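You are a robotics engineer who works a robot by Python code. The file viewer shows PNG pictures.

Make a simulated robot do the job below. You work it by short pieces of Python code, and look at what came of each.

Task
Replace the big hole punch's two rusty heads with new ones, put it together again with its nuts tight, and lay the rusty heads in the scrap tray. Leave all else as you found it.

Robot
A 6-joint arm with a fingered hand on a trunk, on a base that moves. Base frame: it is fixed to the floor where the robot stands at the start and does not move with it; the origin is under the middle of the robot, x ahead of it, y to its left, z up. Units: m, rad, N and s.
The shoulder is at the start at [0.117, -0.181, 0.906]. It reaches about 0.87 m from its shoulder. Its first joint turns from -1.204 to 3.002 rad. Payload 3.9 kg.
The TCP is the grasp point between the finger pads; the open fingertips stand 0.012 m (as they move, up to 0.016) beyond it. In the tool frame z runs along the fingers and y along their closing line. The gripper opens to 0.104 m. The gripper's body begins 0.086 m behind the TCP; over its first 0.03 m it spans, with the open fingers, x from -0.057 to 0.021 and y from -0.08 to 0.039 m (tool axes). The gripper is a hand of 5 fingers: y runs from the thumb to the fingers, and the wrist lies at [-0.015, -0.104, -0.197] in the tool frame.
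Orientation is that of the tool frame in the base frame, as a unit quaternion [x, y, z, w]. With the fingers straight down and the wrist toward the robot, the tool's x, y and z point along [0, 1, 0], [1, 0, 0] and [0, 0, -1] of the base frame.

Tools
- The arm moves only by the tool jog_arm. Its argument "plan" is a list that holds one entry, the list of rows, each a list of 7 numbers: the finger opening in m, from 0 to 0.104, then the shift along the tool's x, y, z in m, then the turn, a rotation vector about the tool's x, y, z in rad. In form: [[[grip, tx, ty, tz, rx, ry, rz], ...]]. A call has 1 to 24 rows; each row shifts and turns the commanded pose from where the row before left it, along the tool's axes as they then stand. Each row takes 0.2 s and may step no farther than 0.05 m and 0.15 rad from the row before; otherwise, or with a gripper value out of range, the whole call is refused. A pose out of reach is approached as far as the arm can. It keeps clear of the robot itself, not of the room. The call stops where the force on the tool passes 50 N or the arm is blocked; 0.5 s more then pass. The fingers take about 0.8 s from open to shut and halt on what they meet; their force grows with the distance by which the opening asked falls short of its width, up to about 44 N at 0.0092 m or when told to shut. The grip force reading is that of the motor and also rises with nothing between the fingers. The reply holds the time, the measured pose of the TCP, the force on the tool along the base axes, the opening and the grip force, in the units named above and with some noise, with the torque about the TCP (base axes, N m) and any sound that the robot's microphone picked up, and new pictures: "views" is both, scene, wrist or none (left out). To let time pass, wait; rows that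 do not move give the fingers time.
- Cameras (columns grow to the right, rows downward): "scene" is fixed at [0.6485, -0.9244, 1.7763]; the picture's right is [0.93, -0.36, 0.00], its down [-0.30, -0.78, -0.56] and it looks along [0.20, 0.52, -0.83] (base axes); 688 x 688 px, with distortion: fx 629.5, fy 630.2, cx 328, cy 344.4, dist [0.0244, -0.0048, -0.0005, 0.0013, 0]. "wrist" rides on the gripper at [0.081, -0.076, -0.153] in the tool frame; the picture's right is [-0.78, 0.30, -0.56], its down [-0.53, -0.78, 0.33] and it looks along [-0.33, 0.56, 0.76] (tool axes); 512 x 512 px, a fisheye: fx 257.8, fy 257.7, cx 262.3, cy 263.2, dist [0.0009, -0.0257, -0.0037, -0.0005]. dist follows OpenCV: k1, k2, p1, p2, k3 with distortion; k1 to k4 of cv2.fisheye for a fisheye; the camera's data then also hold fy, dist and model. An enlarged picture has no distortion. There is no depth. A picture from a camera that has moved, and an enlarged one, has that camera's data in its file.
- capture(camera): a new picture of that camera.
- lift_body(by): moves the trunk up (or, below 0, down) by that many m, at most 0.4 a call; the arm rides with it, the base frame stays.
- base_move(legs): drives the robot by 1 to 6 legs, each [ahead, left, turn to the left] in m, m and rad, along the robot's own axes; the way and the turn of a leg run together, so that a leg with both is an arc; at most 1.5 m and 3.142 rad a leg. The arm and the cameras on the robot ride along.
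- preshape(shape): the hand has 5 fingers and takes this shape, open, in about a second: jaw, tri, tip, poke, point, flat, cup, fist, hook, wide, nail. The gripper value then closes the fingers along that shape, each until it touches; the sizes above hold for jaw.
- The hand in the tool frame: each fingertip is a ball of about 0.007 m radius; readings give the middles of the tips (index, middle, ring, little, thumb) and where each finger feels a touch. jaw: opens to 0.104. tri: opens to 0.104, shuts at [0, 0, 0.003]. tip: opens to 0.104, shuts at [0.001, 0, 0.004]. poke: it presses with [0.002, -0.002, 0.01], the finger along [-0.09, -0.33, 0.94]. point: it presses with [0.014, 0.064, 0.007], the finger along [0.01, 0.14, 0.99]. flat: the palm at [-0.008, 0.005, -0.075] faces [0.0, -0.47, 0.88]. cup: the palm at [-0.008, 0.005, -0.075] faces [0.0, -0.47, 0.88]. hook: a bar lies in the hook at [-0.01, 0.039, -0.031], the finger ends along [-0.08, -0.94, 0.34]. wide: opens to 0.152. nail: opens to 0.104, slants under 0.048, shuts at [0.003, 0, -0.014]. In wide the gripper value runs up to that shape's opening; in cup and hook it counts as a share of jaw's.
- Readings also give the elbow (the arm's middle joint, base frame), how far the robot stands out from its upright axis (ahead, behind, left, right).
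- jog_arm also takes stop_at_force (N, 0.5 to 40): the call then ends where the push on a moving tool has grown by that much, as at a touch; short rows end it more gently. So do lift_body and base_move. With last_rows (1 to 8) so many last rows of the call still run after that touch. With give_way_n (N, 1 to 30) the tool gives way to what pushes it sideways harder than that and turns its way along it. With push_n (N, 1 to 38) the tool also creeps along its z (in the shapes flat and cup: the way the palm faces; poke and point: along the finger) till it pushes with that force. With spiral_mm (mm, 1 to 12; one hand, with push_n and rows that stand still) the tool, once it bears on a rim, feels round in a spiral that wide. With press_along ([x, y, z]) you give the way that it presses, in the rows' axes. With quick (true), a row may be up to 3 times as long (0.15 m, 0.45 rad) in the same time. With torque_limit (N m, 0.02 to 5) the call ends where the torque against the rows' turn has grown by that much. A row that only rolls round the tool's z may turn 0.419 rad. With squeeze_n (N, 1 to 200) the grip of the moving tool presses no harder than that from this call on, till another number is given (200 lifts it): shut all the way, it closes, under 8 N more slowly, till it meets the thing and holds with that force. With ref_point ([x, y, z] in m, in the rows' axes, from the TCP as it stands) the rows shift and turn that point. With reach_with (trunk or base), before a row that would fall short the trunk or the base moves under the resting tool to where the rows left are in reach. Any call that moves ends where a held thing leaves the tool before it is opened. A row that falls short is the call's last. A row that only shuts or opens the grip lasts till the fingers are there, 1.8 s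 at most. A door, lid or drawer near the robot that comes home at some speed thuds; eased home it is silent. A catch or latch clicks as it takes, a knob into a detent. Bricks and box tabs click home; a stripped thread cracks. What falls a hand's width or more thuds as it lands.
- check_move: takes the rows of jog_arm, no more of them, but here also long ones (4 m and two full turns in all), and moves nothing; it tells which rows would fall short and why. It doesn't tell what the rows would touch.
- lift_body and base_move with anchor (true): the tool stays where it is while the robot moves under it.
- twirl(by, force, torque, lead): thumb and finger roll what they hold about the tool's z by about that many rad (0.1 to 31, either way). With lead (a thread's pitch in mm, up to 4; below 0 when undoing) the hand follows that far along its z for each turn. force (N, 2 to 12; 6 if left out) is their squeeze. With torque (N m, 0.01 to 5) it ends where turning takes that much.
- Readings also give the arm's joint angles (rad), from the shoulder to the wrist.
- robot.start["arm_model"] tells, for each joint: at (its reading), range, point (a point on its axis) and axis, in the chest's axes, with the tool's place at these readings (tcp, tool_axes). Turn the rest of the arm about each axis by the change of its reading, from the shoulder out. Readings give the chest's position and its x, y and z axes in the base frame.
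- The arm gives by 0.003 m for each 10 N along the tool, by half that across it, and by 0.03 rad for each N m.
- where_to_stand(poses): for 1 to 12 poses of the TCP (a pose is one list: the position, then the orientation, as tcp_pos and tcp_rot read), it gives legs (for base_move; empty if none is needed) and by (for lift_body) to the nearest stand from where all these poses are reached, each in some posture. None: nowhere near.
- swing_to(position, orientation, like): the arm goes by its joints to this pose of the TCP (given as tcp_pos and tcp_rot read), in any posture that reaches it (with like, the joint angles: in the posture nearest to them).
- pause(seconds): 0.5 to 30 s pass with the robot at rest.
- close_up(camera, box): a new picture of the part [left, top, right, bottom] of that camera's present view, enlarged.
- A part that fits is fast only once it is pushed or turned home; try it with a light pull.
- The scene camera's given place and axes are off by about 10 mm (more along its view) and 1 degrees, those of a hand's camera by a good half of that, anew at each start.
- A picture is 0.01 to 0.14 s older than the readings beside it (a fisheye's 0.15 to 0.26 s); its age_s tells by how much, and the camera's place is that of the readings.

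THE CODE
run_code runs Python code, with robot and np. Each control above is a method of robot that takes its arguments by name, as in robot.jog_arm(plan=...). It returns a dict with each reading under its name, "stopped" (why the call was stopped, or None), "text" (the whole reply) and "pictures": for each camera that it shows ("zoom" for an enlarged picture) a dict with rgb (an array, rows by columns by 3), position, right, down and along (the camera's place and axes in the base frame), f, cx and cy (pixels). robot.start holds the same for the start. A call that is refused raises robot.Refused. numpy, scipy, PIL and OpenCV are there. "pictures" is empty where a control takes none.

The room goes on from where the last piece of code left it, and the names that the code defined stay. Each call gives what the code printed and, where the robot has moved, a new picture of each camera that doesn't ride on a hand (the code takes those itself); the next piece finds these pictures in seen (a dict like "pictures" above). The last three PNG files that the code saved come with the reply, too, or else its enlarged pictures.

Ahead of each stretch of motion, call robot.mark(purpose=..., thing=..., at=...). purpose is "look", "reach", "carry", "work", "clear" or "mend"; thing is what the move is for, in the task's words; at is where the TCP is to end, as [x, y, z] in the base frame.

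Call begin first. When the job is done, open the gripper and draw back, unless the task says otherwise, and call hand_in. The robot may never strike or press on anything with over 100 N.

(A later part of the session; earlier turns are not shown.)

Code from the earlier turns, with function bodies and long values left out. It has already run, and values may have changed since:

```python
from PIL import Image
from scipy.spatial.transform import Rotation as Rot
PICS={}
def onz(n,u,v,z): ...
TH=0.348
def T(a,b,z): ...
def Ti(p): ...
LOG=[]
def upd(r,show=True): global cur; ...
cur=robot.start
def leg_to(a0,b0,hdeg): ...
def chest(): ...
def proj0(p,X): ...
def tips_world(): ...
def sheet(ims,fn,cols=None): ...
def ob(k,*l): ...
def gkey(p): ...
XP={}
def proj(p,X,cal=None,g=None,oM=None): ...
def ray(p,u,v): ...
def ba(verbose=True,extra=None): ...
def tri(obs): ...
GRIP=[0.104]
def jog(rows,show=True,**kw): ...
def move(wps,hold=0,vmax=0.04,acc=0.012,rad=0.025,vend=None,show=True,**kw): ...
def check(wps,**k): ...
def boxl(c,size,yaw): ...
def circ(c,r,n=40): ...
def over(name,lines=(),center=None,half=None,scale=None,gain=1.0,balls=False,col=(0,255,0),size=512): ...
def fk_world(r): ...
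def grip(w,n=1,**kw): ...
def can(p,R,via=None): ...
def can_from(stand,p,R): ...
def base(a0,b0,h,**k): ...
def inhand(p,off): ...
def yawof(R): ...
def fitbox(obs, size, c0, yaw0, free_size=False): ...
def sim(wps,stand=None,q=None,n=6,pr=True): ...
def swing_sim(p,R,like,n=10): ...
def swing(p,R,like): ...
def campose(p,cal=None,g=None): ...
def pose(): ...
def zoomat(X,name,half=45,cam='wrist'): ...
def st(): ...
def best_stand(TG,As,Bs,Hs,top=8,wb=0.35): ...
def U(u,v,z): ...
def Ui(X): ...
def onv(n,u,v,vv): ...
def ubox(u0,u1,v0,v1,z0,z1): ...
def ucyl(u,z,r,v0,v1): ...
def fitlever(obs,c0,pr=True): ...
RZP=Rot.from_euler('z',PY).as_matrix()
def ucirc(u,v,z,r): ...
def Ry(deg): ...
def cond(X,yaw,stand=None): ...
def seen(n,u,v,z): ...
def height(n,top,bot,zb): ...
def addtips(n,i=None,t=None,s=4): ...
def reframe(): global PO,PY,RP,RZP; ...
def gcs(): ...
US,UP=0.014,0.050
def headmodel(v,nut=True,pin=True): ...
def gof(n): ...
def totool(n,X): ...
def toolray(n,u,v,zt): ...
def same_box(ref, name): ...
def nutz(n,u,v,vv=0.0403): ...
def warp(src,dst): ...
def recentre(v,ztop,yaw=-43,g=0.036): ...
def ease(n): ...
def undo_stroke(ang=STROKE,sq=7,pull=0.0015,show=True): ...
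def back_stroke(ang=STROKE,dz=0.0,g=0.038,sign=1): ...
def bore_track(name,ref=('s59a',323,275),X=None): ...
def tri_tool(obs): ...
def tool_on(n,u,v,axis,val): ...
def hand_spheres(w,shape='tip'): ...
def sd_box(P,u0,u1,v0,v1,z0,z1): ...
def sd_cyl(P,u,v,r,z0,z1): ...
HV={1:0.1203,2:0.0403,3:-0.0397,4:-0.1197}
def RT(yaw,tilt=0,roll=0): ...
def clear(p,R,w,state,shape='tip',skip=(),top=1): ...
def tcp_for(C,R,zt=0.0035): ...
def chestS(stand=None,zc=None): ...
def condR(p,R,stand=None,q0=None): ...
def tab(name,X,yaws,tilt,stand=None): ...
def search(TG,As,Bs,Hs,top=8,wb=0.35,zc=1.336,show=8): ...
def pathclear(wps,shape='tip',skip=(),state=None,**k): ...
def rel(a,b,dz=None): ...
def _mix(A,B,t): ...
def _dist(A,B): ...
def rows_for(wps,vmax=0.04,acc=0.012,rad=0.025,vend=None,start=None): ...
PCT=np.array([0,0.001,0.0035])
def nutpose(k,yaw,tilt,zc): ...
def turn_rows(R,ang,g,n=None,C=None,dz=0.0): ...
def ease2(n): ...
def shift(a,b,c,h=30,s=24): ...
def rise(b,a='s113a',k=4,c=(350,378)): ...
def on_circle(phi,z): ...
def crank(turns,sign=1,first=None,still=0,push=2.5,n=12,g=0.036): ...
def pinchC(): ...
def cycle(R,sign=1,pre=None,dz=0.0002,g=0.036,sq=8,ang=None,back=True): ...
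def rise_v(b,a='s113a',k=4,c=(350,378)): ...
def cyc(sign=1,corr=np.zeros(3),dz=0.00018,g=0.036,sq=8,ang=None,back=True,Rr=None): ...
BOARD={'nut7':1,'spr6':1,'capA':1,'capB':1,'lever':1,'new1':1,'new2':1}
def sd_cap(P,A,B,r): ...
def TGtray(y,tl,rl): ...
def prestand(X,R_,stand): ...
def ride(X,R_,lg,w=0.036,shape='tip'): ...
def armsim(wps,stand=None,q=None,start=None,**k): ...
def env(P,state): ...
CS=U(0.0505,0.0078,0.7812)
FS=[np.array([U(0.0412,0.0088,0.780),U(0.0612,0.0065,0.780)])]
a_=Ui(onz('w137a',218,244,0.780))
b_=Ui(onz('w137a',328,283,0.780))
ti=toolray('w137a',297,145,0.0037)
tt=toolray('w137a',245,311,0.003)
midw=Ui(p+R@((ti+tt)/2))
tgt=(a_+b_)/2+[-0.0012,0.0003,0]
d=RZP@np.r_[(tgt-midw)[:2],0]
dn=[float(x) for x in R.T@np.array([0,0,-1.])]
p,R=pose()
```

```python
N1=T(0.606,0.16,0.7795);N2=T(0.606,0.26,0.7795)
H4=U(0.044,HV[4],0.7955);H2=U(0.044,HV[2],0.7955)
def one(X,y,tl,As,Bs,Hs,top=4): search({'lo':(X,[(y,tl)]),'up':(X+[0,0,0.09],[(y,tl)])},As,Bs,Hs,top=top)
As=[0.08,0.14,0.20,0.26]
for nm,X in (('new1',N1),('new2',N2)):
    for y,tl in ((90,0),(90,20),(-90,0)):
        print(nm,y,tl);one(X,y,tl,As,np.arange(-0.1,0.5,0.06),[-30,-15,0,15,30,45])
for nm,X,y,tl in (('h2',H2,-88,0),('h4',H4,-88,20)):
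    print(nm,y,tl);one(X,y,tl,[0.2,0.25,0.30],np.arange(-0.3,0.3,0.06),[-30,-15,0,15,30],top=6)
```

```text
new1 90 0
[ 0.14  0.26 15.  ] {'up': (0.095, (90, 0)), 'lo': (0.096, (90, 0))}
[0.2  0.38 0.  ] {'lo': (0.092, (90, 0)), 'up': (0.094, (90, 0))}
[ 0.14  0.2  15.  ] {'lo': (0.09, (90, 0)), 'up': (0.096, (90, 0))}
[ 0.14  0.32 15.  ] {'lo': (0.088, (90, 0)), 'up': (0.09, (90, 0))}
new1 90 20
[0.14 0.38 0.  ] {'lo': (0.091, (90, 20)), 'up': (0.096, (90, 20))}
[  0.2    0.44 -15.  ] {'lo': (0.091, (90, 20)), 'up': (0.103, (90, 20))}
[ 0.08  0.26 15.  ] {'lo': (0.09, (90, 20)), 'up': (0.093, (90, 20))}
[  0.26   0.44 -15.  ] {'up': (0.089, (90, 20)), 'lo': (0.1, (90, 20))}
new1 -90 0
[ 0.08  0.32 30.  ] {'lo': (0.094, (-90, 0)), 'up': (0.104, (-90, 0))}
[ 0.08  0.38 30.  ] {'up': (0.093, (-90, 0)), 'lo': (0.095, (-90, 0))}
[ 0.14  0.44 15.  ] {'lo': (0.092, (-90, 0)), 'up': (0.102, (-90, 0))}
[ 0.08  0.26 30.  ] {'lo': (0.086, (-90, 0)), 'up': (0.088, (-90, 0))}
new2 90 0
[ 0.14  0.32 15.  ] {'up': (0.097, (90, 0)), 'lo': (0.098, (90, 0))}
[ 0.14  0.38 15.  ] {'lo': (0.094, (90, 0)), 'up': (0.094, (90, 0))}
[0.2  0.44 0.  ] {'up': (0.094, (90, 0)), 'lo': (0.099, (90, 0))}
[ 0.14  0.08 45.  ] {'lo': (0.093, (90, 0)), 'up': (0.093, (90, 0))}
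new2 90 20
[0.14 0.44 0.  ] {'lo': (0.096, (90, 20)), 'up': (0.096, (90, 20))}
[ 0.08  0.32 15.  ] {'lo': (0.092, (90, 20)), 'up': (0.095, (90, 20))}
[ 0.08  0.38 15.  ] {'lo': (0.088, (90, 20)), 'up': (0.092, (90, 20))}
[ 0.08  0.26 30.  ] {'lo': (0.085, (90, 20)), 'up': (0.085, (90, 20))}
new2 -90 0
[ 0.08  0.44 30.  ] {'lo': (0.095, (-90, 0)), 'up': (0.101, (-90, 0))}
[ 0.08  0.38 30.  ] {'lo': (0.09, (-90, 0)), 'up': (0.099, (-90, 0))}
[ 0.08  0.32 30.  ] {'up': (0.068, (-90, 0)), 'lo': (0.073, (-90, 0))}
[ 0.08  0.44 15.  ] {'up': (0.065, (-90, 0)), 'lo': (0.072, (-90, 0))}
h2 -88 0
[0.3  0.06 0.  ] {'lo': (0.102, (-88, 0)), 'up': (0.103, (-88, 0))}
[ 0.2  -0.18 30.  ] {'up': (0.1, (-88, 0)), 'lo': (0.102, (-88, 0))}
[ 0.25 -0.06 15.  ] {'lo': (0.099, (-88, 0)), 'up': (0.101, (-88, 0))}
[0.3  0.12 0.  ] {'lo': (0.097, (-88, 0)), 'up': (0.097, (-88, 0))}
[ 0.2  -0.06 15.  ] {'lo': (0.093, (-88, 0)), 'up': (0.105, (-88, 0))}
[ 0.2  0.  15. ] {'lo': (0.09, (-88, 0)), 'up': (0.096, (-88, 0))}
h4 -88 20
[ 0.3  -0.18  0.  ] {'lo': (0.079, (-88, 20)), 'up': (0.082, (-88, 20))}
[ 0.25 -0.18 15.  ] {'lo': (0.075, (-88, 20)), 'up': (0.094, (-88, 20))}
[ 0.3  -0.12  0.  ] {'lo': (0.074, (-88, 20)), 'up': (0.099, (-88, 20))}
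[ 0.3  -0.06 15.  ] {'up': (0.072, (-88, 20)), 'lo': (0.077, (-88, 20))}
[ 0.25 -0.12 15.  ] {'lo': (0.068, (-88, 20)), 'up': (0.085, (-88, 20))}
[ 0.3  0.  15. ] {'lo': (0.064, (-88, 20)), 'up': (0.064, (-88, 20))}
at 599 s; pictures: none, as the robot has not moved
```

```python
def pair(N,H,tl,As,Bs,Hs,top=5):
    search({'n':(N,[(90,tl)]),'nup':(N+[0,0,0.08],[(90,tl)]),'h':(H,[(-88,tl)]),'hup':(H+[0,0,0.085],[(-88,tl)])},As,Bs,Hs,top=top)
As=[0.14,0.18,0.22,0.26];Bs=np.arange(-0.3,0.25,0.05);Hs=[0,10,20,30,40,50]
for nm,N,H,tl in (('n1->h2',N1,H2,0),('n2->h2',N2,H2,0),('n1->h4',N1,H4,20)):
    print(nm);pair(N,H,tl,As,Bs,Hs)
for uv in [(15,250),(60,290),(45,225),(0,160),(112,303)]:
    o,d=ray('s0',*uv);print(uv,Ti(o+d*(0-o[2])/d[2]).round(2))
```

```text
n1->h2
[ 0.14  0.05 30.  ] {'nup': (0.059, (90, 0)), 'n': (0.06, (90, 0)), 'hup': (0.062, (-88, 0)), 'h': (0.067, (-88, 0))}
[ 0.14  0.1  30.  ] {'hup': (0.055, (-88, 0)), 'h': (0.057, (-88, 0)), 'n': (0.089, (90, 0)), 'nup': (0.093, (90, 0))}
[ 0.22  0.2  20.  ] {'hup': (0.055, (-88, 0)), 'h': (0.061, (-88, 0)), 'n': (0.064, (90, 0)), 'nup': (0.077, (90, 0))}
[ 0.14 -0.05 40.  ] {'hup': (0.05, (-88, 0)), 'nup': (0.058, (90, 0)), 'n': (0.061, (90, 0)), 'h': (0.074, (-88, 0))}
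[ 0.18  0.15 20.  ] {'n': (0.048, (90, 0)), 'nup': (0.05, (90, 0)), 'h': (0.057, (-88, 0)), 'hup': (0.066, (-88, 0))}
n2->h2
[ 0.14  0.15 30.  ] {'h': (0.041, (-88, 0)), 'hup': (0.049, (-88, 0)), 'nup': (0.059, (90, 0)), 'n': (0.06, (90, 0))}
[ 0.14 -0.   40.  ] {'hup': (0.038, (-88, 0)), 'nup': (0.04, (90, 0)), 'n': (0.05, (90, 0)), 'h': (0.068, (-88, 0))}
[ 0.18  0.2  30.  ] {'hup': (0.035, (-88, 0)), 'h': (0.046, (-88, 0)), 'n': (0.058, (90, 0)), 'nup': (0.065, (90, 0))}
[ 0.18 -0.15 50.  ] {'hup': (0.032, (-88, 0)), 'nup': (0.035, (90, 0)), 'n': (0.046, (90, 0)), 'h': (0.071, (-88, 0))}
[ 0.14 -0.05 40.  ] {'nup': (0.03, (90, 0)), 'n': (0.047, (90, 0)), 'hup': (0.05, (-88, 0)), 'h': (0.074, (-88, 0))}
n1->h4
[ 0.14 -0.1  50.  ] {'nup': (0.016, (90, 20)), 'hup': (0.021, (-88, 20)), 'n': (0.021, (90, 20)), 'h': (0.027, (-88, 20))}
[ 0.14 -0.25 50.  ] {'nup': (0.008, (90, 20)), 'n': (0.03, (90, 20)), 'hup': (0.041, (-88, 20)), 'h': (0.049, (-88, 20))}
[ 0.14 -0.15 50.  ] {'nup': (0.005, (90, 20)), 'n': (0.016, (90, 20)), 'hup': (0.025, (-88, 20)), 'h': (0.038, (-88, 20))}
[ 0.14 -0.2  50.  ] {'nup': (0.003, (90, 20)), 'n': (0.018, (90, 20)), 'hup': (0.033, (-88, 20)), 'h': (0.044, (-88, 20))}
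[ 0.14 -0.05 50.  ] {'h': (-0.003, (-88, 20)), 'hup': (0.021, (-88, 20)), 'n': (0.034, (90, 20)), 'nup': (0.035, (90, 20))}
(15, 250) [0.43 0.9  0.  ]
(60, 290) [ 0.47  0.61 -0.  ]
(45, 225) [0.57 0.94 0.  ]
(0, 160) [0.6  1.41 0.  ]
(112, 303) [0.58 0.44 0.  ]
at 599 s; pictures: none, as the robot has not moved
```

```python
search({'n2':(N2,[(90,0)]),'n2up':(N2+[0,0,0.08],[(90,0)]),'h':(H2,[(-88,0)]),'hup':(H2+[0,0,0.085],[(-88,0)]),'n1':(N1,[(90,20)]),'n1up':(N1+[0,0,0.1],[(90,20)])},[0.10,0.12,0.14,0.16,0.18],np.arange(0.05,0.26,0.025),[22,26,30,34,38],top=5)
TG={'h4':(H4,[(-88,20)]),'h4up':(H4+[0,0,0.085],[(-88,20)]),
 'nutA':(U(US,HV[4],0.813),[(-47,30)]),'nutB':(U(US,HV[4],0.813),[(0,30)]),'nutC':(U(US,HV[4],0.813),[(20,30)]),'nutD':(U(US,HV[4],0.813),[(35,30)]),
 'peg8':(XP['peg8']+[0,0,0.02],[(y,30) for y in (50,110,120,130)])}
search(TG,[0.2,0.23,0.26,0.29],np.arange(-0.25,0.1,0.04),[0,8,16,24,32],top=6)
```

```text
[ 0.1   0.05 34.  ] {'h': (0.048, (-88, 0)), 'n1': (0.051, (90, 20)), 'n1up': (0.053, (90, 20)), 'hup': (0.057, (-88, 0)), 'n2up': (0.065, (90, 0)), 'n2': (0.075, (90, 0))}
[ 0.1   0.05 38.  ] {'hup': (0.048, (-88, 0)), 'h': (0.051, (-88, 0)), 'n1': (0.067, (90, 20)), 'n1up': (0.078, (90, 20)), 'n2': (0.084, (90, 0)), 'n2up': (0.085, (90, 0))}
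[ 0.12   0.075 34.   ] {'n1': (0.048, (90, 20)), 'hup': (0.052, (-88, 0)), 'h': (0.054, (-88, 0)), 'n1up': (0.055, (90, 20)), 'n2up': (0.056, (90, 0)), 'n2': (0.063, (90, 0))}
[ 0.12  0.1  34.  ] {'h': (0.048, (-88, 0)), 'hup': (0.048, (-88, 0)), 'n1': (0.064, (90, 20)), 'n2up': (0.069, (90, 0)), 'n2': (0.071, (90, 0)), 'n1up': (0.079, (90, 20))}
[ 0.1    0.075 38.   ] {'h': (0.045, (-88, 0)), 'hup': (0.045, (-88, 0)), 'n1': (0.082, (90, 20)), 'n1up': (0.085, (90, 20)), 'n2': (0.089, (90, 0)), 'n2up': (0.096, (90, 0))}
[ 0.2  -0.21 24.  ] {'peg8': (0.055, (130, 30)), 'nutD': (0.059, (35, 30)), 'h4': (0.061, (-88, 20)), 'nutC': (0.073, (20, 30)), 'h4up': (0.082, (-88, 20)), 'nutB': (0.088, (0, 30)), 'nutA': (0.098, (-47, 30))}
[ 0.23 -0.13 16.  ] {'peg8': (0.05, (130, 30)), 'nutD': (0.053, (35, 30)), 'h4': (0.059, (-88, 20)), 'nutC': (0.065, (20, 30)), 'h4up': (0.082, (-88, 20)), 'nutB': (0.083, (0, 30)), 'nutA': (0.097, (-47, 30))}
[ 0.2  -0.17 24.  ] {'nutD': (0.046, (35, 30)), 'h4': (0.057, (-88, 20)), 'nutC': (0.065, (20, 30)), 'h4up': (0.076, (-88, 20)), 'peg8': (0.079, (130, 30)), 'nutB': (0.087, (0, 30)), 'nutA': (0.095, (-47, 30))}
[ 0.26 -0.05  8.  ] {'nutD': (0.046, (35, 30)), 'h4': (0.048, (-88, 20)), 'nutC': (0.059, (20, 30)), 'peg8': (0.059, (130, 30)), 'nutB': (0.075, (0, 30)), 'h4up': (0.077, (-88, 20)), 'nutA': (0.094, (-47, 30))}
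[ 0.2  -0.17 16.  ] {'h4': (0.041, (-88, 20)), 'peg8': (0.045, (130, 30)), 'nutD': (0.068, (35, 30)), 'nutC': (0.074, (20, 30)), 'h4up': (0.076, (-88, 20)), 'nutB': (0.084, (0, 30)), 'nutA': (0.093, (-47, 30))}
[ 0.29 -0.05  8.  ] {'nutD': (0.041, (35, 30)), 'peg8': (0.043, (130, 30)), 'nutC': (0.053, (20, 30)), 'h4': (0.067, (-88, 20)), 'nutB': (0.073, (0, 30)), 'h4up': (0.084, (-88, 20)), 'nutA': (0.097, (-47, 30))}
at 599 s; pictures: none, as the robot has not moved
```

```python
S1=(0.115,0.09,34);S2=(0.21,-0.18,22)
ph,Rh=prestand(N2+[0,0,0.10],Ry(90),S1);p,R=pose()
w=[(p+[0,0,0.075]+T(0.012,0,0),R,0.015),(ph,Rh,0.034)]
print(Ti(ph));armsim(w);print(pathclear(w));check(w)
lg=leg_to(*S1);print(lg,ride(ph,Rh,lg))
```

```text
[ 0.79   -0.2454  0.8795]
rows 9 sheet 0.225 sv 0.078 body 0.11 dq 0.16 lowest joint 0.924 [ 0.35 -0.03  0.    1.56  0.5  -1.52 -0.9 ]
(9, (6.0, 'fallen', 'thumb'))
9 every row is in reach
fingertips at the last pose, as now bent (base frame): [[0.823, 0.042, 0.876], [0.836, 0.038, 0.928], [0.852, 0.041, 0.936], [0.864, 0.045, 0.942], [0.829, 0.032, 0.876]]
[0.14571813385456128, 0.5391464457946133, -0.03958805432192791] (((69.5, 'pin1', 'thumb'), np.float64(0.296)), np.float64(0.306))
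at 599 s; pictures: scene
```

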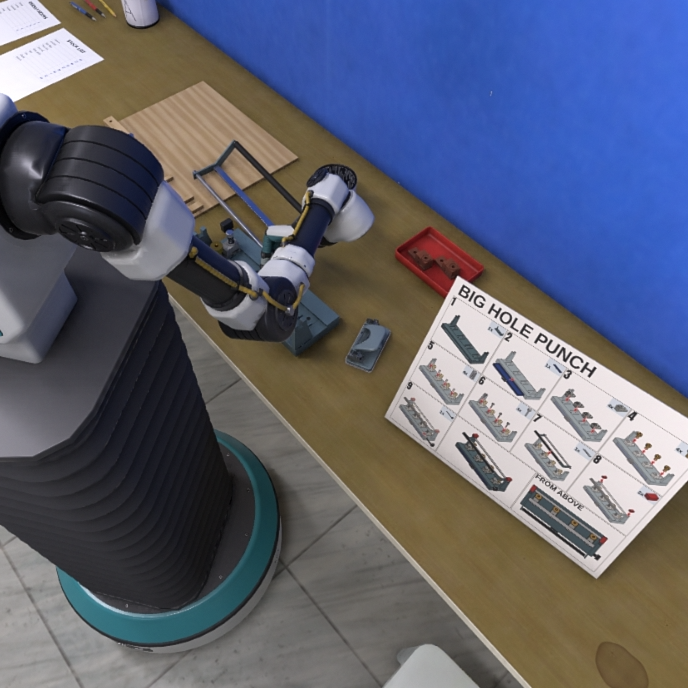

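```python
robot.mark(purpose='reach',thing='first new head',at=[float(x) for x in N2])
ph,Rh=prestand(N2+[0,0,0.085],Ry(90),S1)
move([(p+[0,0,0.07]+T(0.012,0,0),R,0.015),(ph,Rh,0.034)],vmax=0.044,acc=0.015,show=False)
print(ride(*pose(),leg_to(*S1)))
base(*S1)
if not cur['stopped']:
    upd(robot.preshape(shape='tri'),False);GRIP[0]=0.104;st()
    zoomat(T(0.62,0.26,0.775),'w141a',half=55);zoomat(T(0.62,0.21,0.775),'s141a',half=38,cam='scene');zoomat(T(0.62,0.16,0.775),'w141b',half=60)
    zoomat(U(0.051,0.007,0.78),'s141b',half=20,cam='scene')
    sheet([Image.open('w141a.png'),Image.open('w141b.png')],'o.png');Image.open('s141a.png').save('o2.png');Image.open('s141b.png').save('o3.png')
```

```text
(((62.4, 'pin1', 'thumb'), np.float64(0.296)), np.float64(0.306))
t 604.6 stopped None | tcp [0.4811 0.452  0.8654] tab [0.6064 0.2608 0.8654] yaw 89.9 z [-0.001 -0.006 -1.   ] | F [0.2, -0.5, -0.2] T [-0.04, -0.02, -0.01] | grip 0.0345 0.0 | q [0.339, -0.028, 0.0, 1.536, 0.492, -1.489, -0.915]
stand [0.1186 0.0914] 34.1
pose [0.6069 0.2606 0.865 ] yaw 89.84 z [-0.0016 -0.0054 -1.    ] d [-1.7  2.2 -2. ] tips [[0.0081, 0.0584, 0.0024], [-0.0002, -0.059, 0.0029]]
at 606 s; pictures: scene, o.png, o2.png, o3.png
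```

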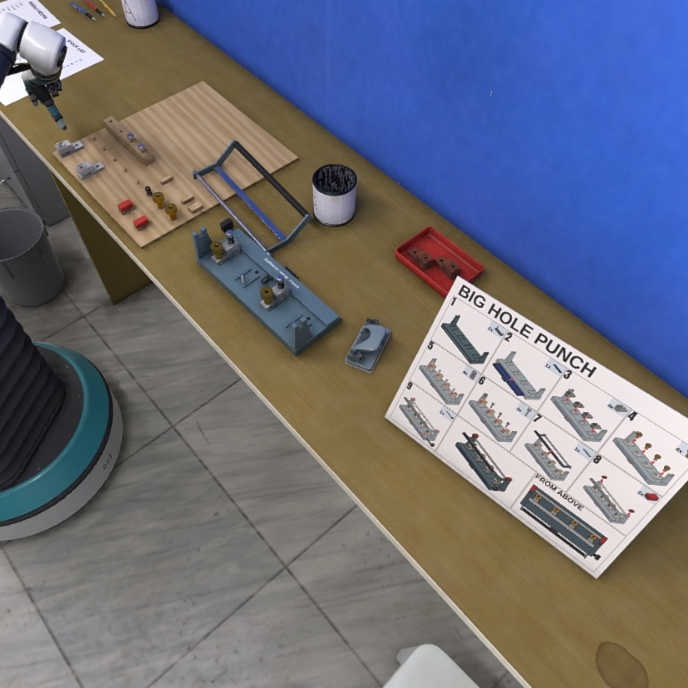

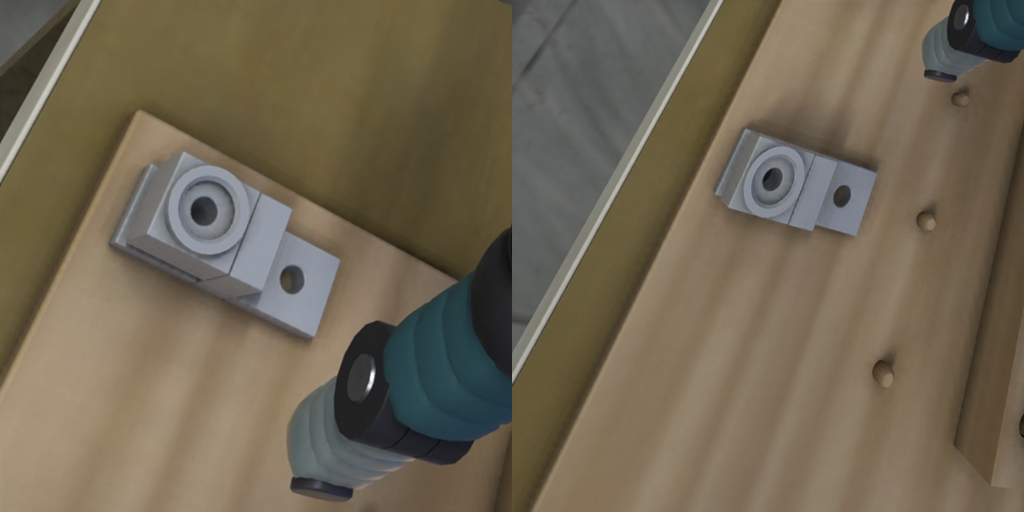

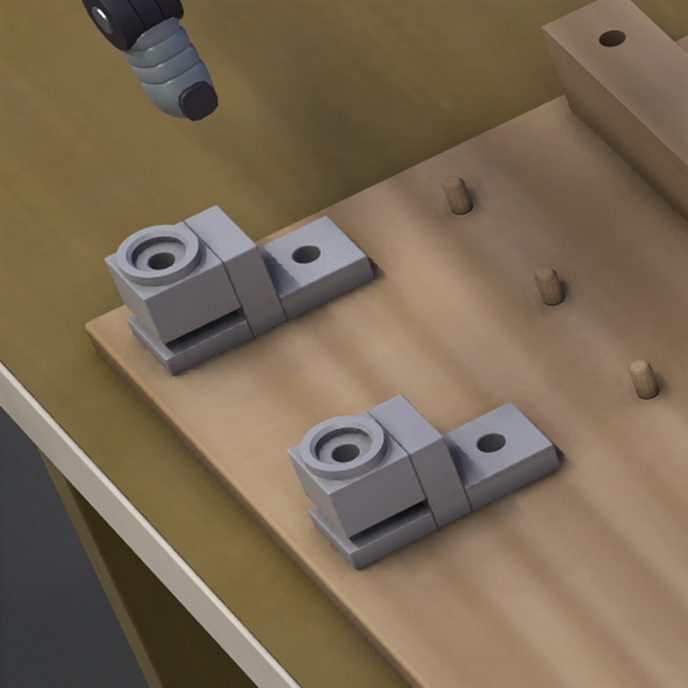

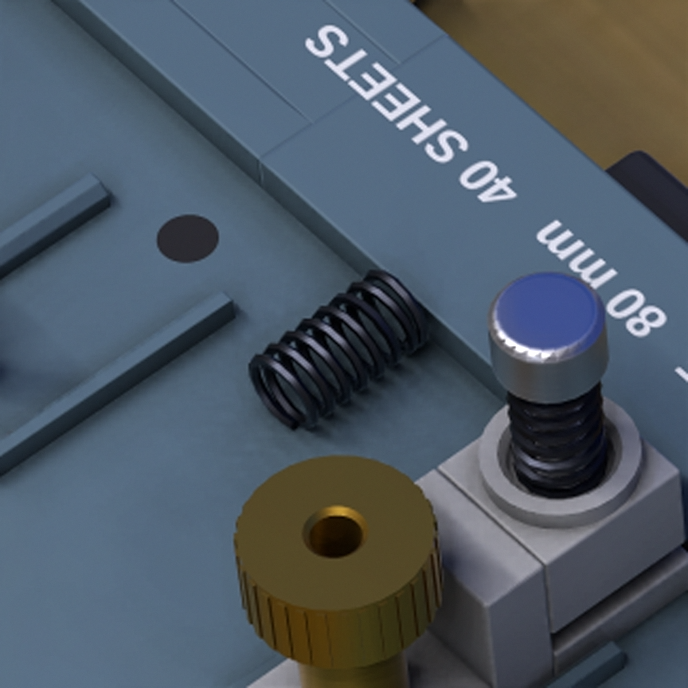

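```python
PTS={'ring':((208,208),(159,250)),'hole':((292,279),(306,254)),'tabL':((340,259),(327,216)),'tabR':((312,336),(369,258)),'frontL':((184,152),(106,257)),'frontR':((147,233),(141,300)),'backL':((291,208),(218,206)),'backR':((262,290),(256,248)),'footR':((109,243),(174,376))}
for k,(a,b) in PTS.items():
    X,r=tri([('w141a',*a),('s141a',*b)]);print(k,Ti(X).round(4),r)
for k,(a,b) in {'ring':((262,181),(342,442)),'hole':((330,196),(491,442))}.items():
    X,r=tri([('w141b',*a),('s141a',*b)]);print('n1',k,Ti(X).round(4),r)
for k,uv,z in (('ring',(159,250),0.7854),('hole',(306,254),0.765),('ring1',(342,442),0.7854),('hole1',(491,442),0.765)): print(k,Ti(onz('s141a',*uv,z)).round(4))
for k,n,uv,z in (('ring','w141a',(208,208),0.7854),('hole','w141a',(292,279),0.765),('ring1','w141b',(262,181),0.7854),('hole1','w141b',(330,196),0.765)): print(k,Ti(onz(n,*uv,z)).round(4))
```

```text
ring [0.5971 0.2518 0.7874] [0.0001, 0.0001]
hole [0.6326 0.2517 0.7678] [0.0004, 0.0004]
tabL [0.6445 0.2628 0.7671] [0.0004, 0.0004]
tabR [0.6449 0.2414 0.7661] [0.0001, 0.0001]
frontL [0.5863 0.262  0.7848] [0.0002, 0.0002]
frontR [0.5859 0.2407 0.7848] [0.0007, 0.0007]
backL [0.6186 0.2629 0.7836] [0.0002, 0.0002]
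backR [0.6186 0.2412 0.7838] [0.0006, 0.0006]
footR [0.5855 0.2412 0.7596] [0.0004, 0.0004]
n1 ring [0.5977 0.1538 0.7877] [0.0001, 0.0001]
n1 hole [0.6335 0.154  0.7676] [0.0004, 0.0004]
ring [0.5978 0.2546 0.7854]
hole [0.6331 0.2551 0.765 ]
ring1 [0.5983 0.1566 0.7854]
hole1 [0.634 0.157 0.765]
ring [0.5977 0.2524 0.7854]
hole [0.6343 0.2526 0.765 ]
ring1 [0.5986 0.1536 0.7854]
hole1 [0.6351 0.1539 0.765 ]
at 606 s; pictures: none, as the robot has not moved
```

```python
BOARD['new2']=0
RP0=RT(90,0);N2=T(0.6034,0.252,0.7785)-RP0@PCT
GRIP[0]=0.032
w=[(N2+[0,0,0.04],RP0,0.032),(N2,RP0,0.032)]
armsim(w);move(w,hold=2,vmax=0.018,acc=0.005);st()
zoomat(T(0.612,0.252,0.78),'w142a',half=60);zoomat(T(0.612,0.252,0.785),'s142a',half=26,cam='scene')
def newmodel(hole,yaw,z0):
    Rz=Rot.from_euler('z',yaw).as_matrix();f=lambda L:[hole*[1,1,0]+(Rz@(np.array(l)-[0,0,0]).T).T+[0,0,z0] for l in L]
    def bx(u0,u1,z0_,z1_):
        v=0.011;return [[(u0,-v,z),(u1,-v,z),(u1,v,z),(u0,v,z),(u0,-v,z)] for z in (z0_,z1_)]+[[(u,s,z0_),(u,s,z1_)] for u in (u0,u1) for s in (-v,v)]
    c=lambda u,z,r:[[(u+r*np.cos(t),r*np.sin(t),z) for t in np.linspace(0,2*np.pi,30)]]
    return f(bx(-0.012,0.0135,0,0.007)+bx(0.0135,0.0468,0,0.0243)+c(0,0.007,0.0035)+c(0.036,0.0274,0.0105))
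LN=newmodel(T(0.6333,0.252,0),TH+np.pi,0.7595)
sheet([over('w142a',LN,gain=1.3,balls=True),over('s142a',LN,gain=1.3,balls=True,size=688)],'o.png')
```

```text
rows 5 sheet 0.897 sv 0.095 body 0.12 dq 0.08 lowest joint 0.935 [ 0.33 -0.    0.    1.28  0.55 -1.26 -1.06]
t 607.8 stopped None | tcp [0.4814 0.4401 0.7828] tab [0.6026 0.2496 0.7828] yaw 89.9 z [ 0.002  0.    -1.   ] | F [0.3, 0.1, -0.2] T [-0.02, 0.01, 0.03] | grip 0.0339 0.3 | q [0.314, -0.005, 0.0, 1.306, 0.543, -1.264, -1.049]
   > mean force: [-0.09, 0.07, -0.34]
   > joints allow a turn about the tool's z of: [0.698, -0.873]
pose [0.6034 0.251  0.7824] yaw 89.91 z [ 0.0027  0.0018 -1.    ] d [-1.9  1.5 -3.5] tips [[0.0078, 0.0224, 0.0041], [0.0, -0.0249, 0.0031]]
at 608 s; pictures: scene, w142a.png, s142a.png, o.png
```

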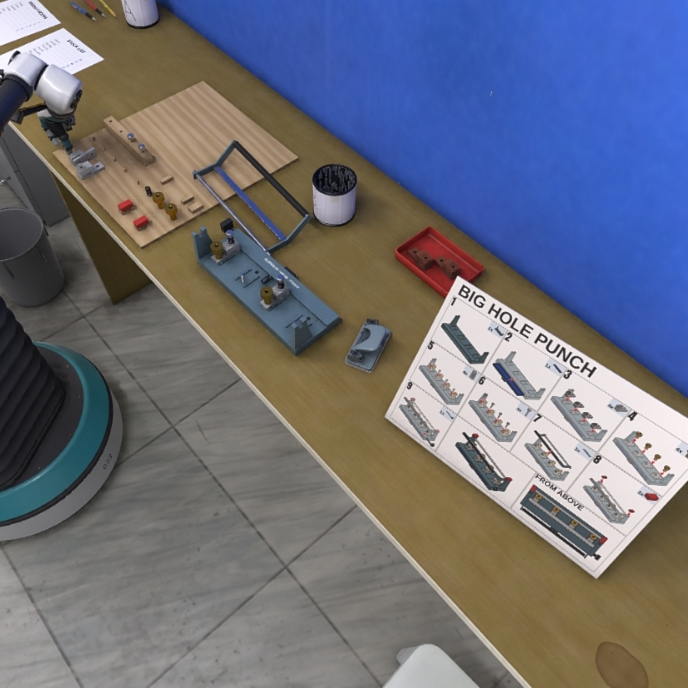

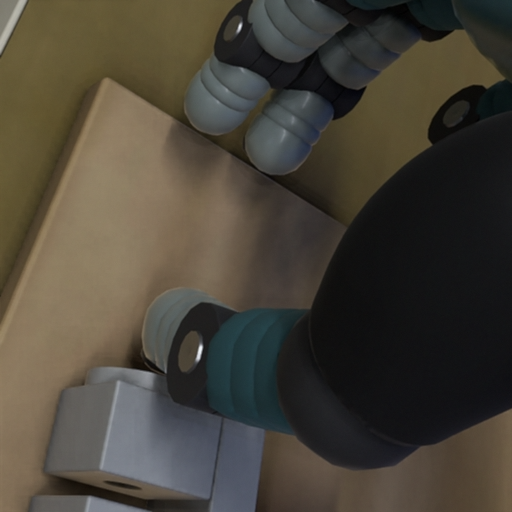

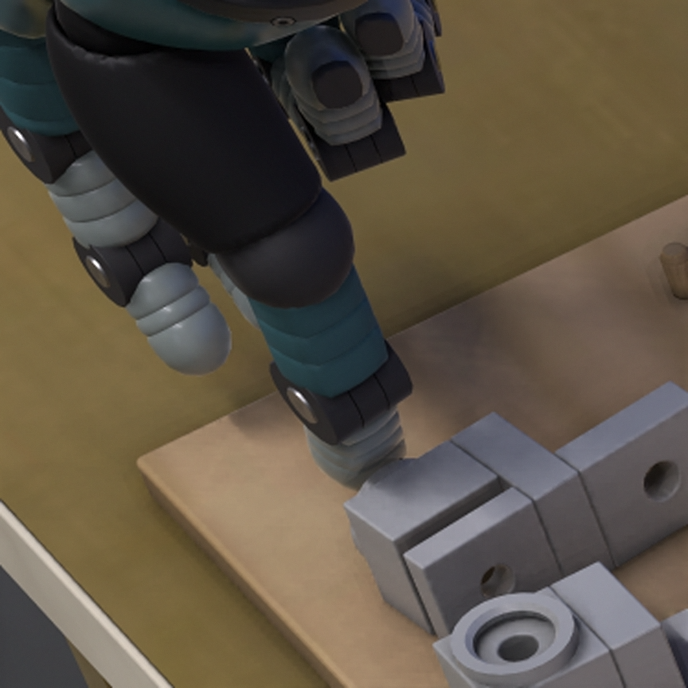

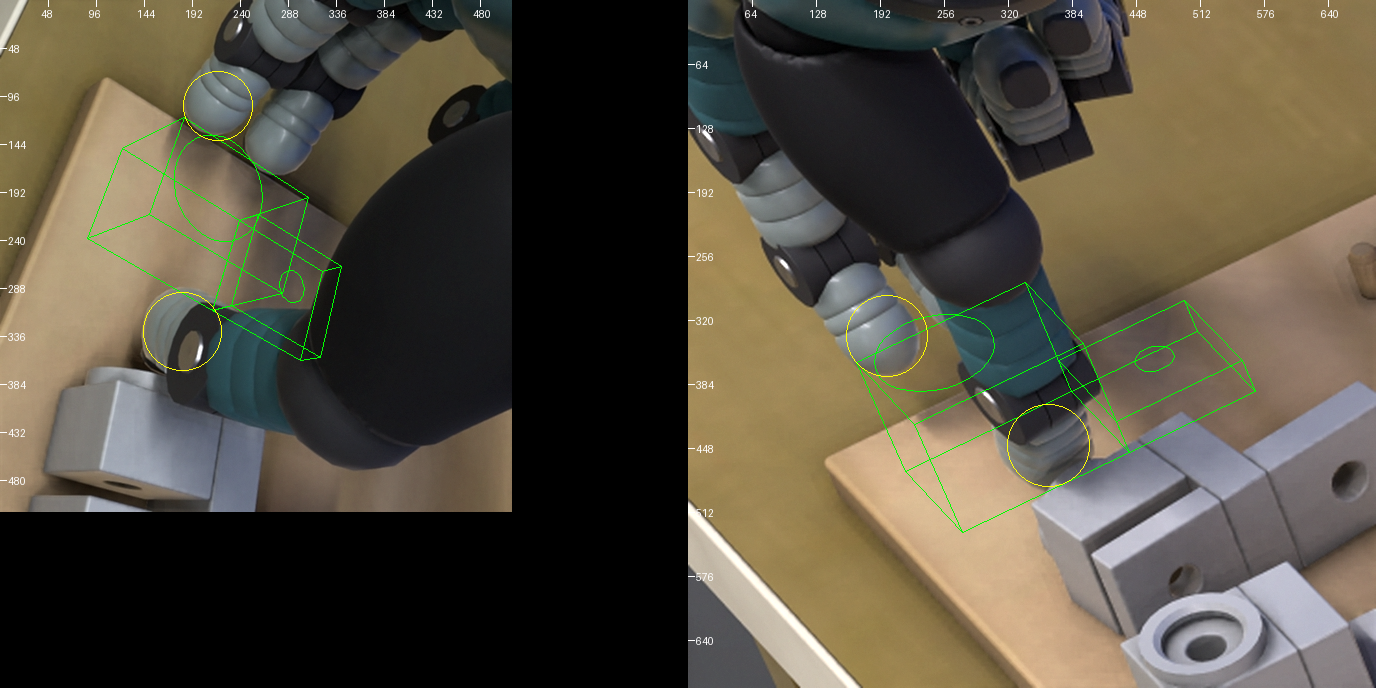

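```python
print(cur['text']);print(LOG[-2]['text'])
st0=(PICS['w141a']['P'],PICS['w141a']['R'])
rows=np.array(rows_for(w,vmax=0.018,acc=0.005,start=st0));print(rows.round(4))
zoomat(T(0.612,0.21,0.77),'w143a',half=90);zoomat(T(0.62,0.20,0.775),'s143a',half=30,cam='scene')
```

```text
clock: 607.8
tcp_pos: [0.4814, 0.4401, 0.7828]
tcp_rot: [-0.172, 0.985, 0.0, 0.001]
force: [0.3, 0.1, -0.2]
mean force: [-0.09, 0.07, -0.34]
ft_torque: [-0.02, 0.01, 0.03]
grip_width: 0.0339
grip_force: 0.3
shape: tri
fingertips: [[0.0078, 0.0224, 0.0041], [-0.0087, 0.0221, 0.0043], [-0.0249, -0.0067, -0.0548], [-0.0363, -0.0082, -0.0612], [0.0, -0.0249, 0.0031]]
joint angles: [0.314, -0.005, 0.0, 1.306, 0.543, -1.264, -1.049]
elbow: [0.3061, 0.1317, 1.0279]
joints allow a turn about the tool's z of: [0.698, -0.873]
trunk travel left (down, up): [-0.437, 0.021]
robot x, y, heading: [0.0803, 0.1264, 0.944]
stands out: [0.558, 0.317, 0.284, 0.285]
chest position: [0.0633, 0.098, 1.3342]
chest axes: [[0.5883, 0.8087, -0.0022], [-0.8087, 0.5883, 0.0018], [0.0028, 0.0007, 1.0]]
clock: 605.5
tcp_pos: [0.4818, 0.4506, 0.865]
tcp_rot: [-0.172, 0.985, -0.002, -0.001]
force: [0.0, 0.2, 0.2]
ft_torque: [0.0, 0.0, -0.04]
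grip_width: 0.0979
grip_force: 0.0
shape: tri
fingertips: [[0.0081, 0.0584, 0.0024], [-0.0097, 0.0539, 0.0037], [-0.0249, -0.0067, -0.0548], [-0.0363, -0.0082, -0.0612], [-0.0002, -0.059, 0.0029]]
joint angles: [0.339, -0.026, 0.0, 1.536, 0.492, -1.489, -0.915]
elbow: [0.3078, 0.1401, 1.0326]
trunk travel left (down, up): [-0.437, 0.021]
robot x, y, heading: [0.0803, 0.1264, 0.944]
stands out: [0.567, 0.317, 0.284, 0.284]
chest position: [0.0644, 0.0986, 1.3346]
chest axes: [[0.5882, 0.8087, -0.0026], [-0.8087, 0.5882, 0.0019], [0.003, 0.001, 1.0]]
[[ 0.032   0.0003 -0.0009  0.0043 -0.0005 -0.0002 -0.0003]
 [ 0.032   0.0007 -0.0019  0.0085 -0.0011 -0.0003 -0.0006]
 [ 0.032   0.001  -0.0028  0.0128 -0.0016 -0.0005 -0.0008]
 [ 0.032   0.0009 -0.0026  0.0155 -0.0015 -0.0004 -0.0008]
 [ 0.032   0.0004 -0.0012  0.0157 -0.0007 -0.0002 -0.0004]
 [ 0.032   0.     -0.0001  0.0131 -0.0001 -0.     -0.    ]
 [ 0.032   0.     -0.      0.0088  0.      0.      0.    ]
 [ 0.032   0.     -0.      0.0044  0.      0.      0.    ]]
at 608 s; pictures: w143a.png, s143a.png
```

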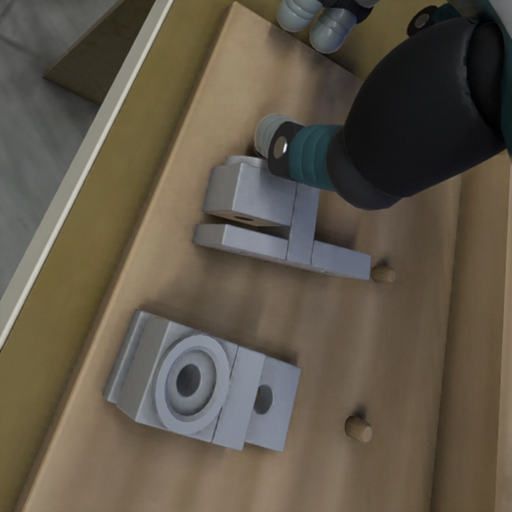

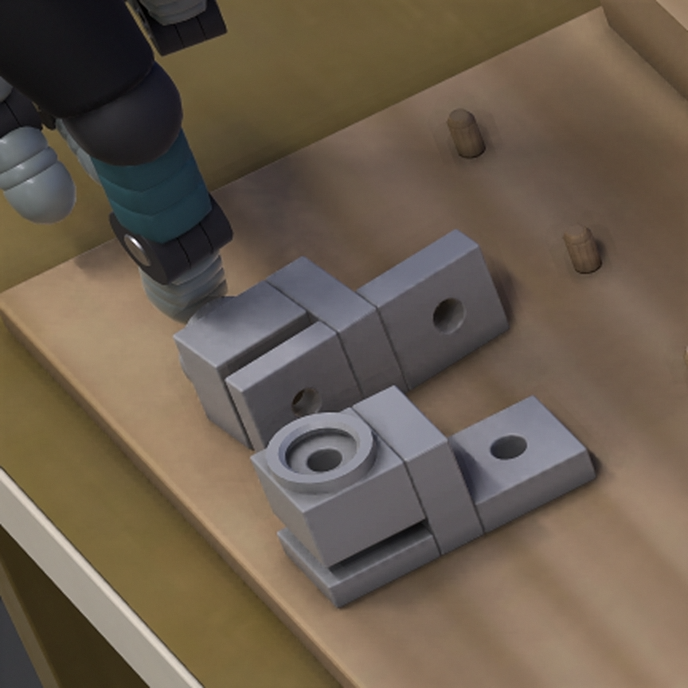

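```python
for k,(a,b) in {'foot front top':((193,236),(226,380)),'tab end foot top':((368,279),(476,246)),'tab end upper top':((371,257),(459,230)),'block front top':((241,163),(176,337)),'block back top':((319,190),(303,257)),'n1 ring':((192,384),(320,446)),'n1 hole':((262,399),(508,447))}.items():
    X,r=tri([('w143a',*a),('s143a',*b)]);print(k,Ti(X).round(4),r,Ti(onz('s143a',*b,0.781)).round(4))
print(Ti(XP['peg2']),Ti(XP['peg3']))
print(robot.check_move(plan=[[[0.032,0,0,-0.04,0,0,0],[0.032,0,0,-0.04,0,0,0]]])['text'])
```

```text
foot front top [0.5897 0.1869 0.7829] [0.0044, 0.0044] [0.5948 0.1923 0.781 ]
tab end foot top [0.6541 0.1962 0.7809] [0.0004, 0.0004] [0.6538 0.1957 0.781 ]
tab end upper top [0.654  0.2034 0.7806] [0.0003, 0.0003] [0.6535 0.2024 0.781 ]
block front top [0.5936 0.2122 0.7799] [0.0001, 0.0001] [0.5933 0.2108 0.781 ]
block back top [0.625  0.2158 0.7813] [0.0001, 0.0001] [0.625 0.216 0.781]
n1 ring [0.5975 0.1538 0.7873] [0.0003, 0.0003] [0.5998 0.1619 0.781 ]
n1 hole [0.6334 0.1543 0.7669] [0.0001, 0.0001] [0.6285 0.1368 0.781 ]
[0.6769 0.202  0.7687] [0.6773 0.1538 0.768 ]
every row is in reach
fingertips at the last pose, as now bent (base frame): [[0.466, 0.46, 0.859], [0.482, 0.466, 0.859], [0.507, 0.443, 0.918], [0.518, 0.446, 0.925], [0.49, 0.418, 0.86]]
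at 608 s; pictures: scene
```

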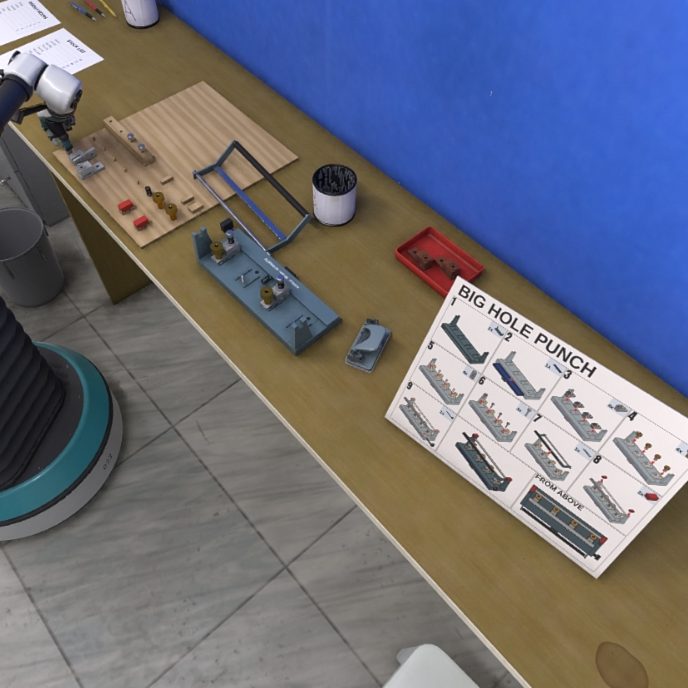

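```python
N1=T(0.6035,0.154,0.778)-RP0@PCT
robot.mark(purpose='reach',thing='first new head',at=[float(x) for x in N1])
p,R=pose()
w=[(p+T(0,0.003,0.045),R,0.031),(N1+[0,0,0.045],RP0,0.029),(N1+[0,0,0.024],RP0,0.029)]
armsim(w,vmax=0.025,acc=0.008,rad=0.012);check(w+[(N1,RP0)],vmax=0.025,acc=0.008,rad=0.012)
move(w,hold=2,vmax=0.025,acc=0.008,rad=0.012,vend=0.005,squeeze_n=10);st();print(cur['fingertips'])
zoomat(T(0.612,0.16,0.785),'w144a',half=65);zoomat(T(0.612,0.165,0.785),'s144a',half=26,cam='scene')
LN=newmodel(T(0.6334,0.1542,0),TH+np.pi,0.7595)
sheet([over('w144a',LN,gain=1.3,balls=True),over('s144a',LN,gain=1.3,balls=True,size=688)],'o.png')
```

```text
rows 9 sheet 0.810 sv 0.097 body 0.12 dq 0.08 lowest joint 0.943 [ 0.15  0.22  0.    1.56  0.76 -1.35 -1.  ]
10 every row is in reach
fingertips at the last pose, as now bent (base frame): [[0.5, 0.368, 0.778], [0.516, 0.374, 0.778], [0.541, 0.351, 0.837], [0.552, 0.354, 0.844], [0.523, 0.327, 0.779]]
t 610.1 stopped None | tcp [0.5147 0.3494 0.8056] tab [0.603  0.1529 0.8056] yaw 89.9 z [ 0.002  0.    -1.   ] | F [-0.2, -0.1, -0.8] T [0.01, 0.01, 0.01] | grip 0.0295 0.0 | q [0.136, 0.22, 0.0, 1.588, 0.754, -1.353, -0.991]
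   > mean force: [0.05, -0.11, 0.0]
   > joints allow a turn about the tool's z of: [0.698, -2.094]
pose [0.603  0.1537 0.8052] yaw 89.82 z [-0.0008  0.0009 -1.    ] d [ 0.1  1.3 -1.8] tips [[0.0096, 0.0217, 0.0046], [0.0, -0.0221, 0.0031]]
[[0.0096, 0.0217, 0.0046], [-0.009, 0.0215, 0.0042], [-0.0249, -0.0067, -0.0548], [-0.036, -0.0077, -0.0605], [0.0, -0.0221, 0.0031]]
at 610 s; pictures: scene, w144a.png, s144a.png, o.png
```

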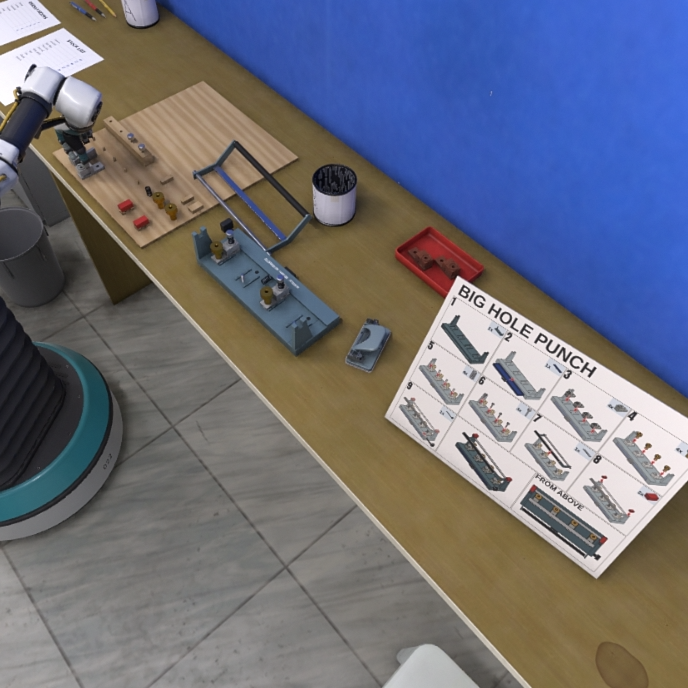

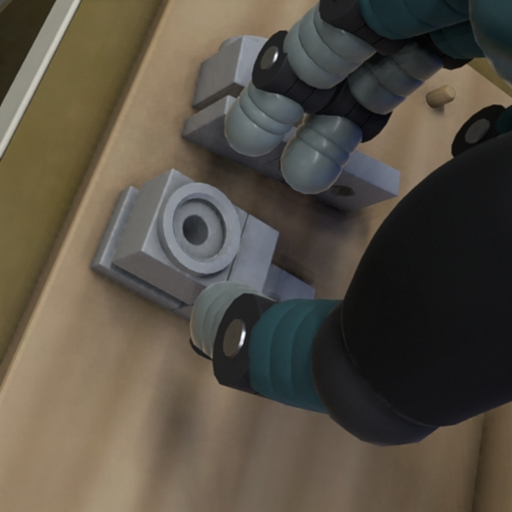

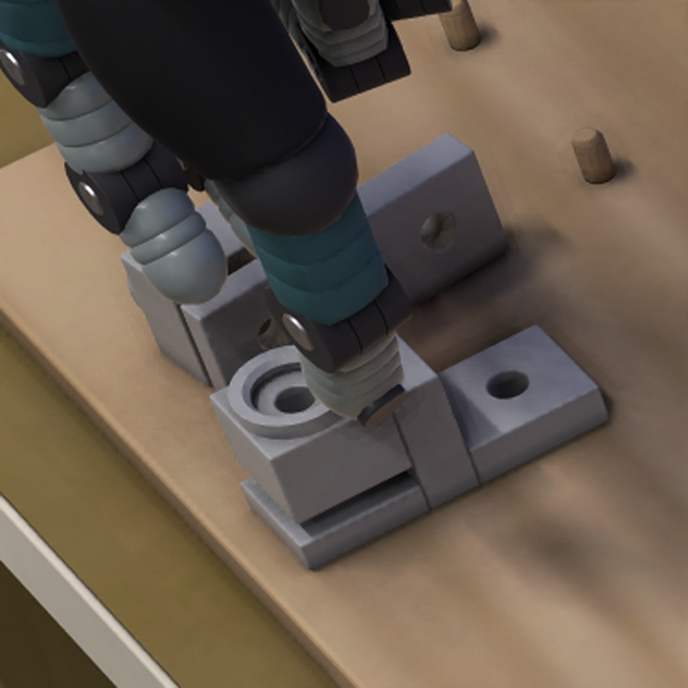

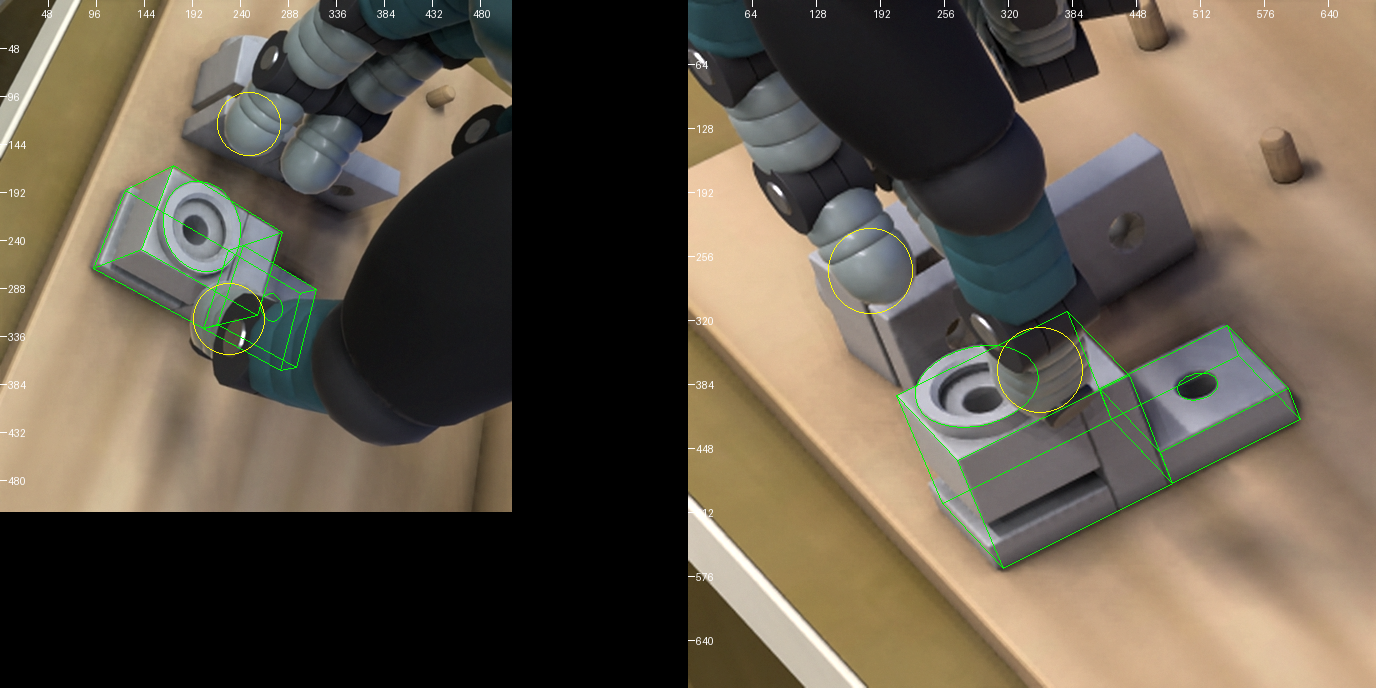

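```python
p,R=pose()
r=move([(np.r_[(p+T(0.0004,0.0006,0))[:2],0.7815],R)],vmax=0.005,acc=0.003,stop_at_force=4)
zoomat(T(0.612,0.155,0.78),'w145a',half=65)
if not r['stopped']:
    grip(0.0,squeeze_n=10);st();print(cur['fingertips'])
    zoomat(T(0.612,0.155,0.78),'w146a',half=60);zoomat(T(0.612,0.165,0.785),'s146a',half=26,cam='scene')
    sheet([over('w146a',LN,gain=1.3,balls=True),over('s146a',LN,gain=1.3,size=688)],'o.png')
```

```text
t 611.7 stopped None | tcp [0.5154 0.3499 0.7833] tab [0.6038 0.1532 0.7833] yaw 90.0 z [ 0.001  0.006 -1.   ] | F [-0.2, -0.1, 0.1] T [0.05, 0.0, 0.0] | grip 0.0294 0.0 | q [0.147, 0.208, 0.0, 1.504, 0.754, -1.3, -1.045]
   > touch: [-, [-0.008, 0.036, 0.0015], -, -, -]
   > joints allow a turn about the tool's z of: [0.698, -1.745]
t 612.6 stopped None | tcp [0.5155 0.3495 0.7829] tab [0.6038 0.1528 0.7829] yaw 89.9 z [ 0.  0. -1.] | F [-0.2, -0.1, -0.1] T [0.05, 0.01, 0.03] | grip 0.0184 10.1 | q [0.147, 0.208, 0.0, 1.504, 0.754, -1.299, -1.045]
   > mean force: [-0.28, 0.33, 0.35]
   > touch: [[0.0088, 0.0113, 0.0039], [-0.0083, 0.0118, 0.0036], -, -, [0.0005, -0.0104, 0.0028]]
   > joints allow a turn about the tool's z of: [0.698, -1.745]
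pose [0.6043 0.1538 0.7826] yaw 89.92 z [ 0.0019  0.0014 -1.    ] d [-1.5  1.1 -2.4] tips [[0.0084, 0.0166, 0.004], [0.0004, -0.016, 0.0028]]
[[0.0084, 0.0166, 0.004], [-0.0081, 0.0161, 0.0037], [-0.0248, -0.0074, -0.057], [-0.0356, -0.0085, -0.063], [0.0004, -0.016, 0.0028]]
at 613 s; pictures: scene, w146a.png, s146a.png, o.png
```

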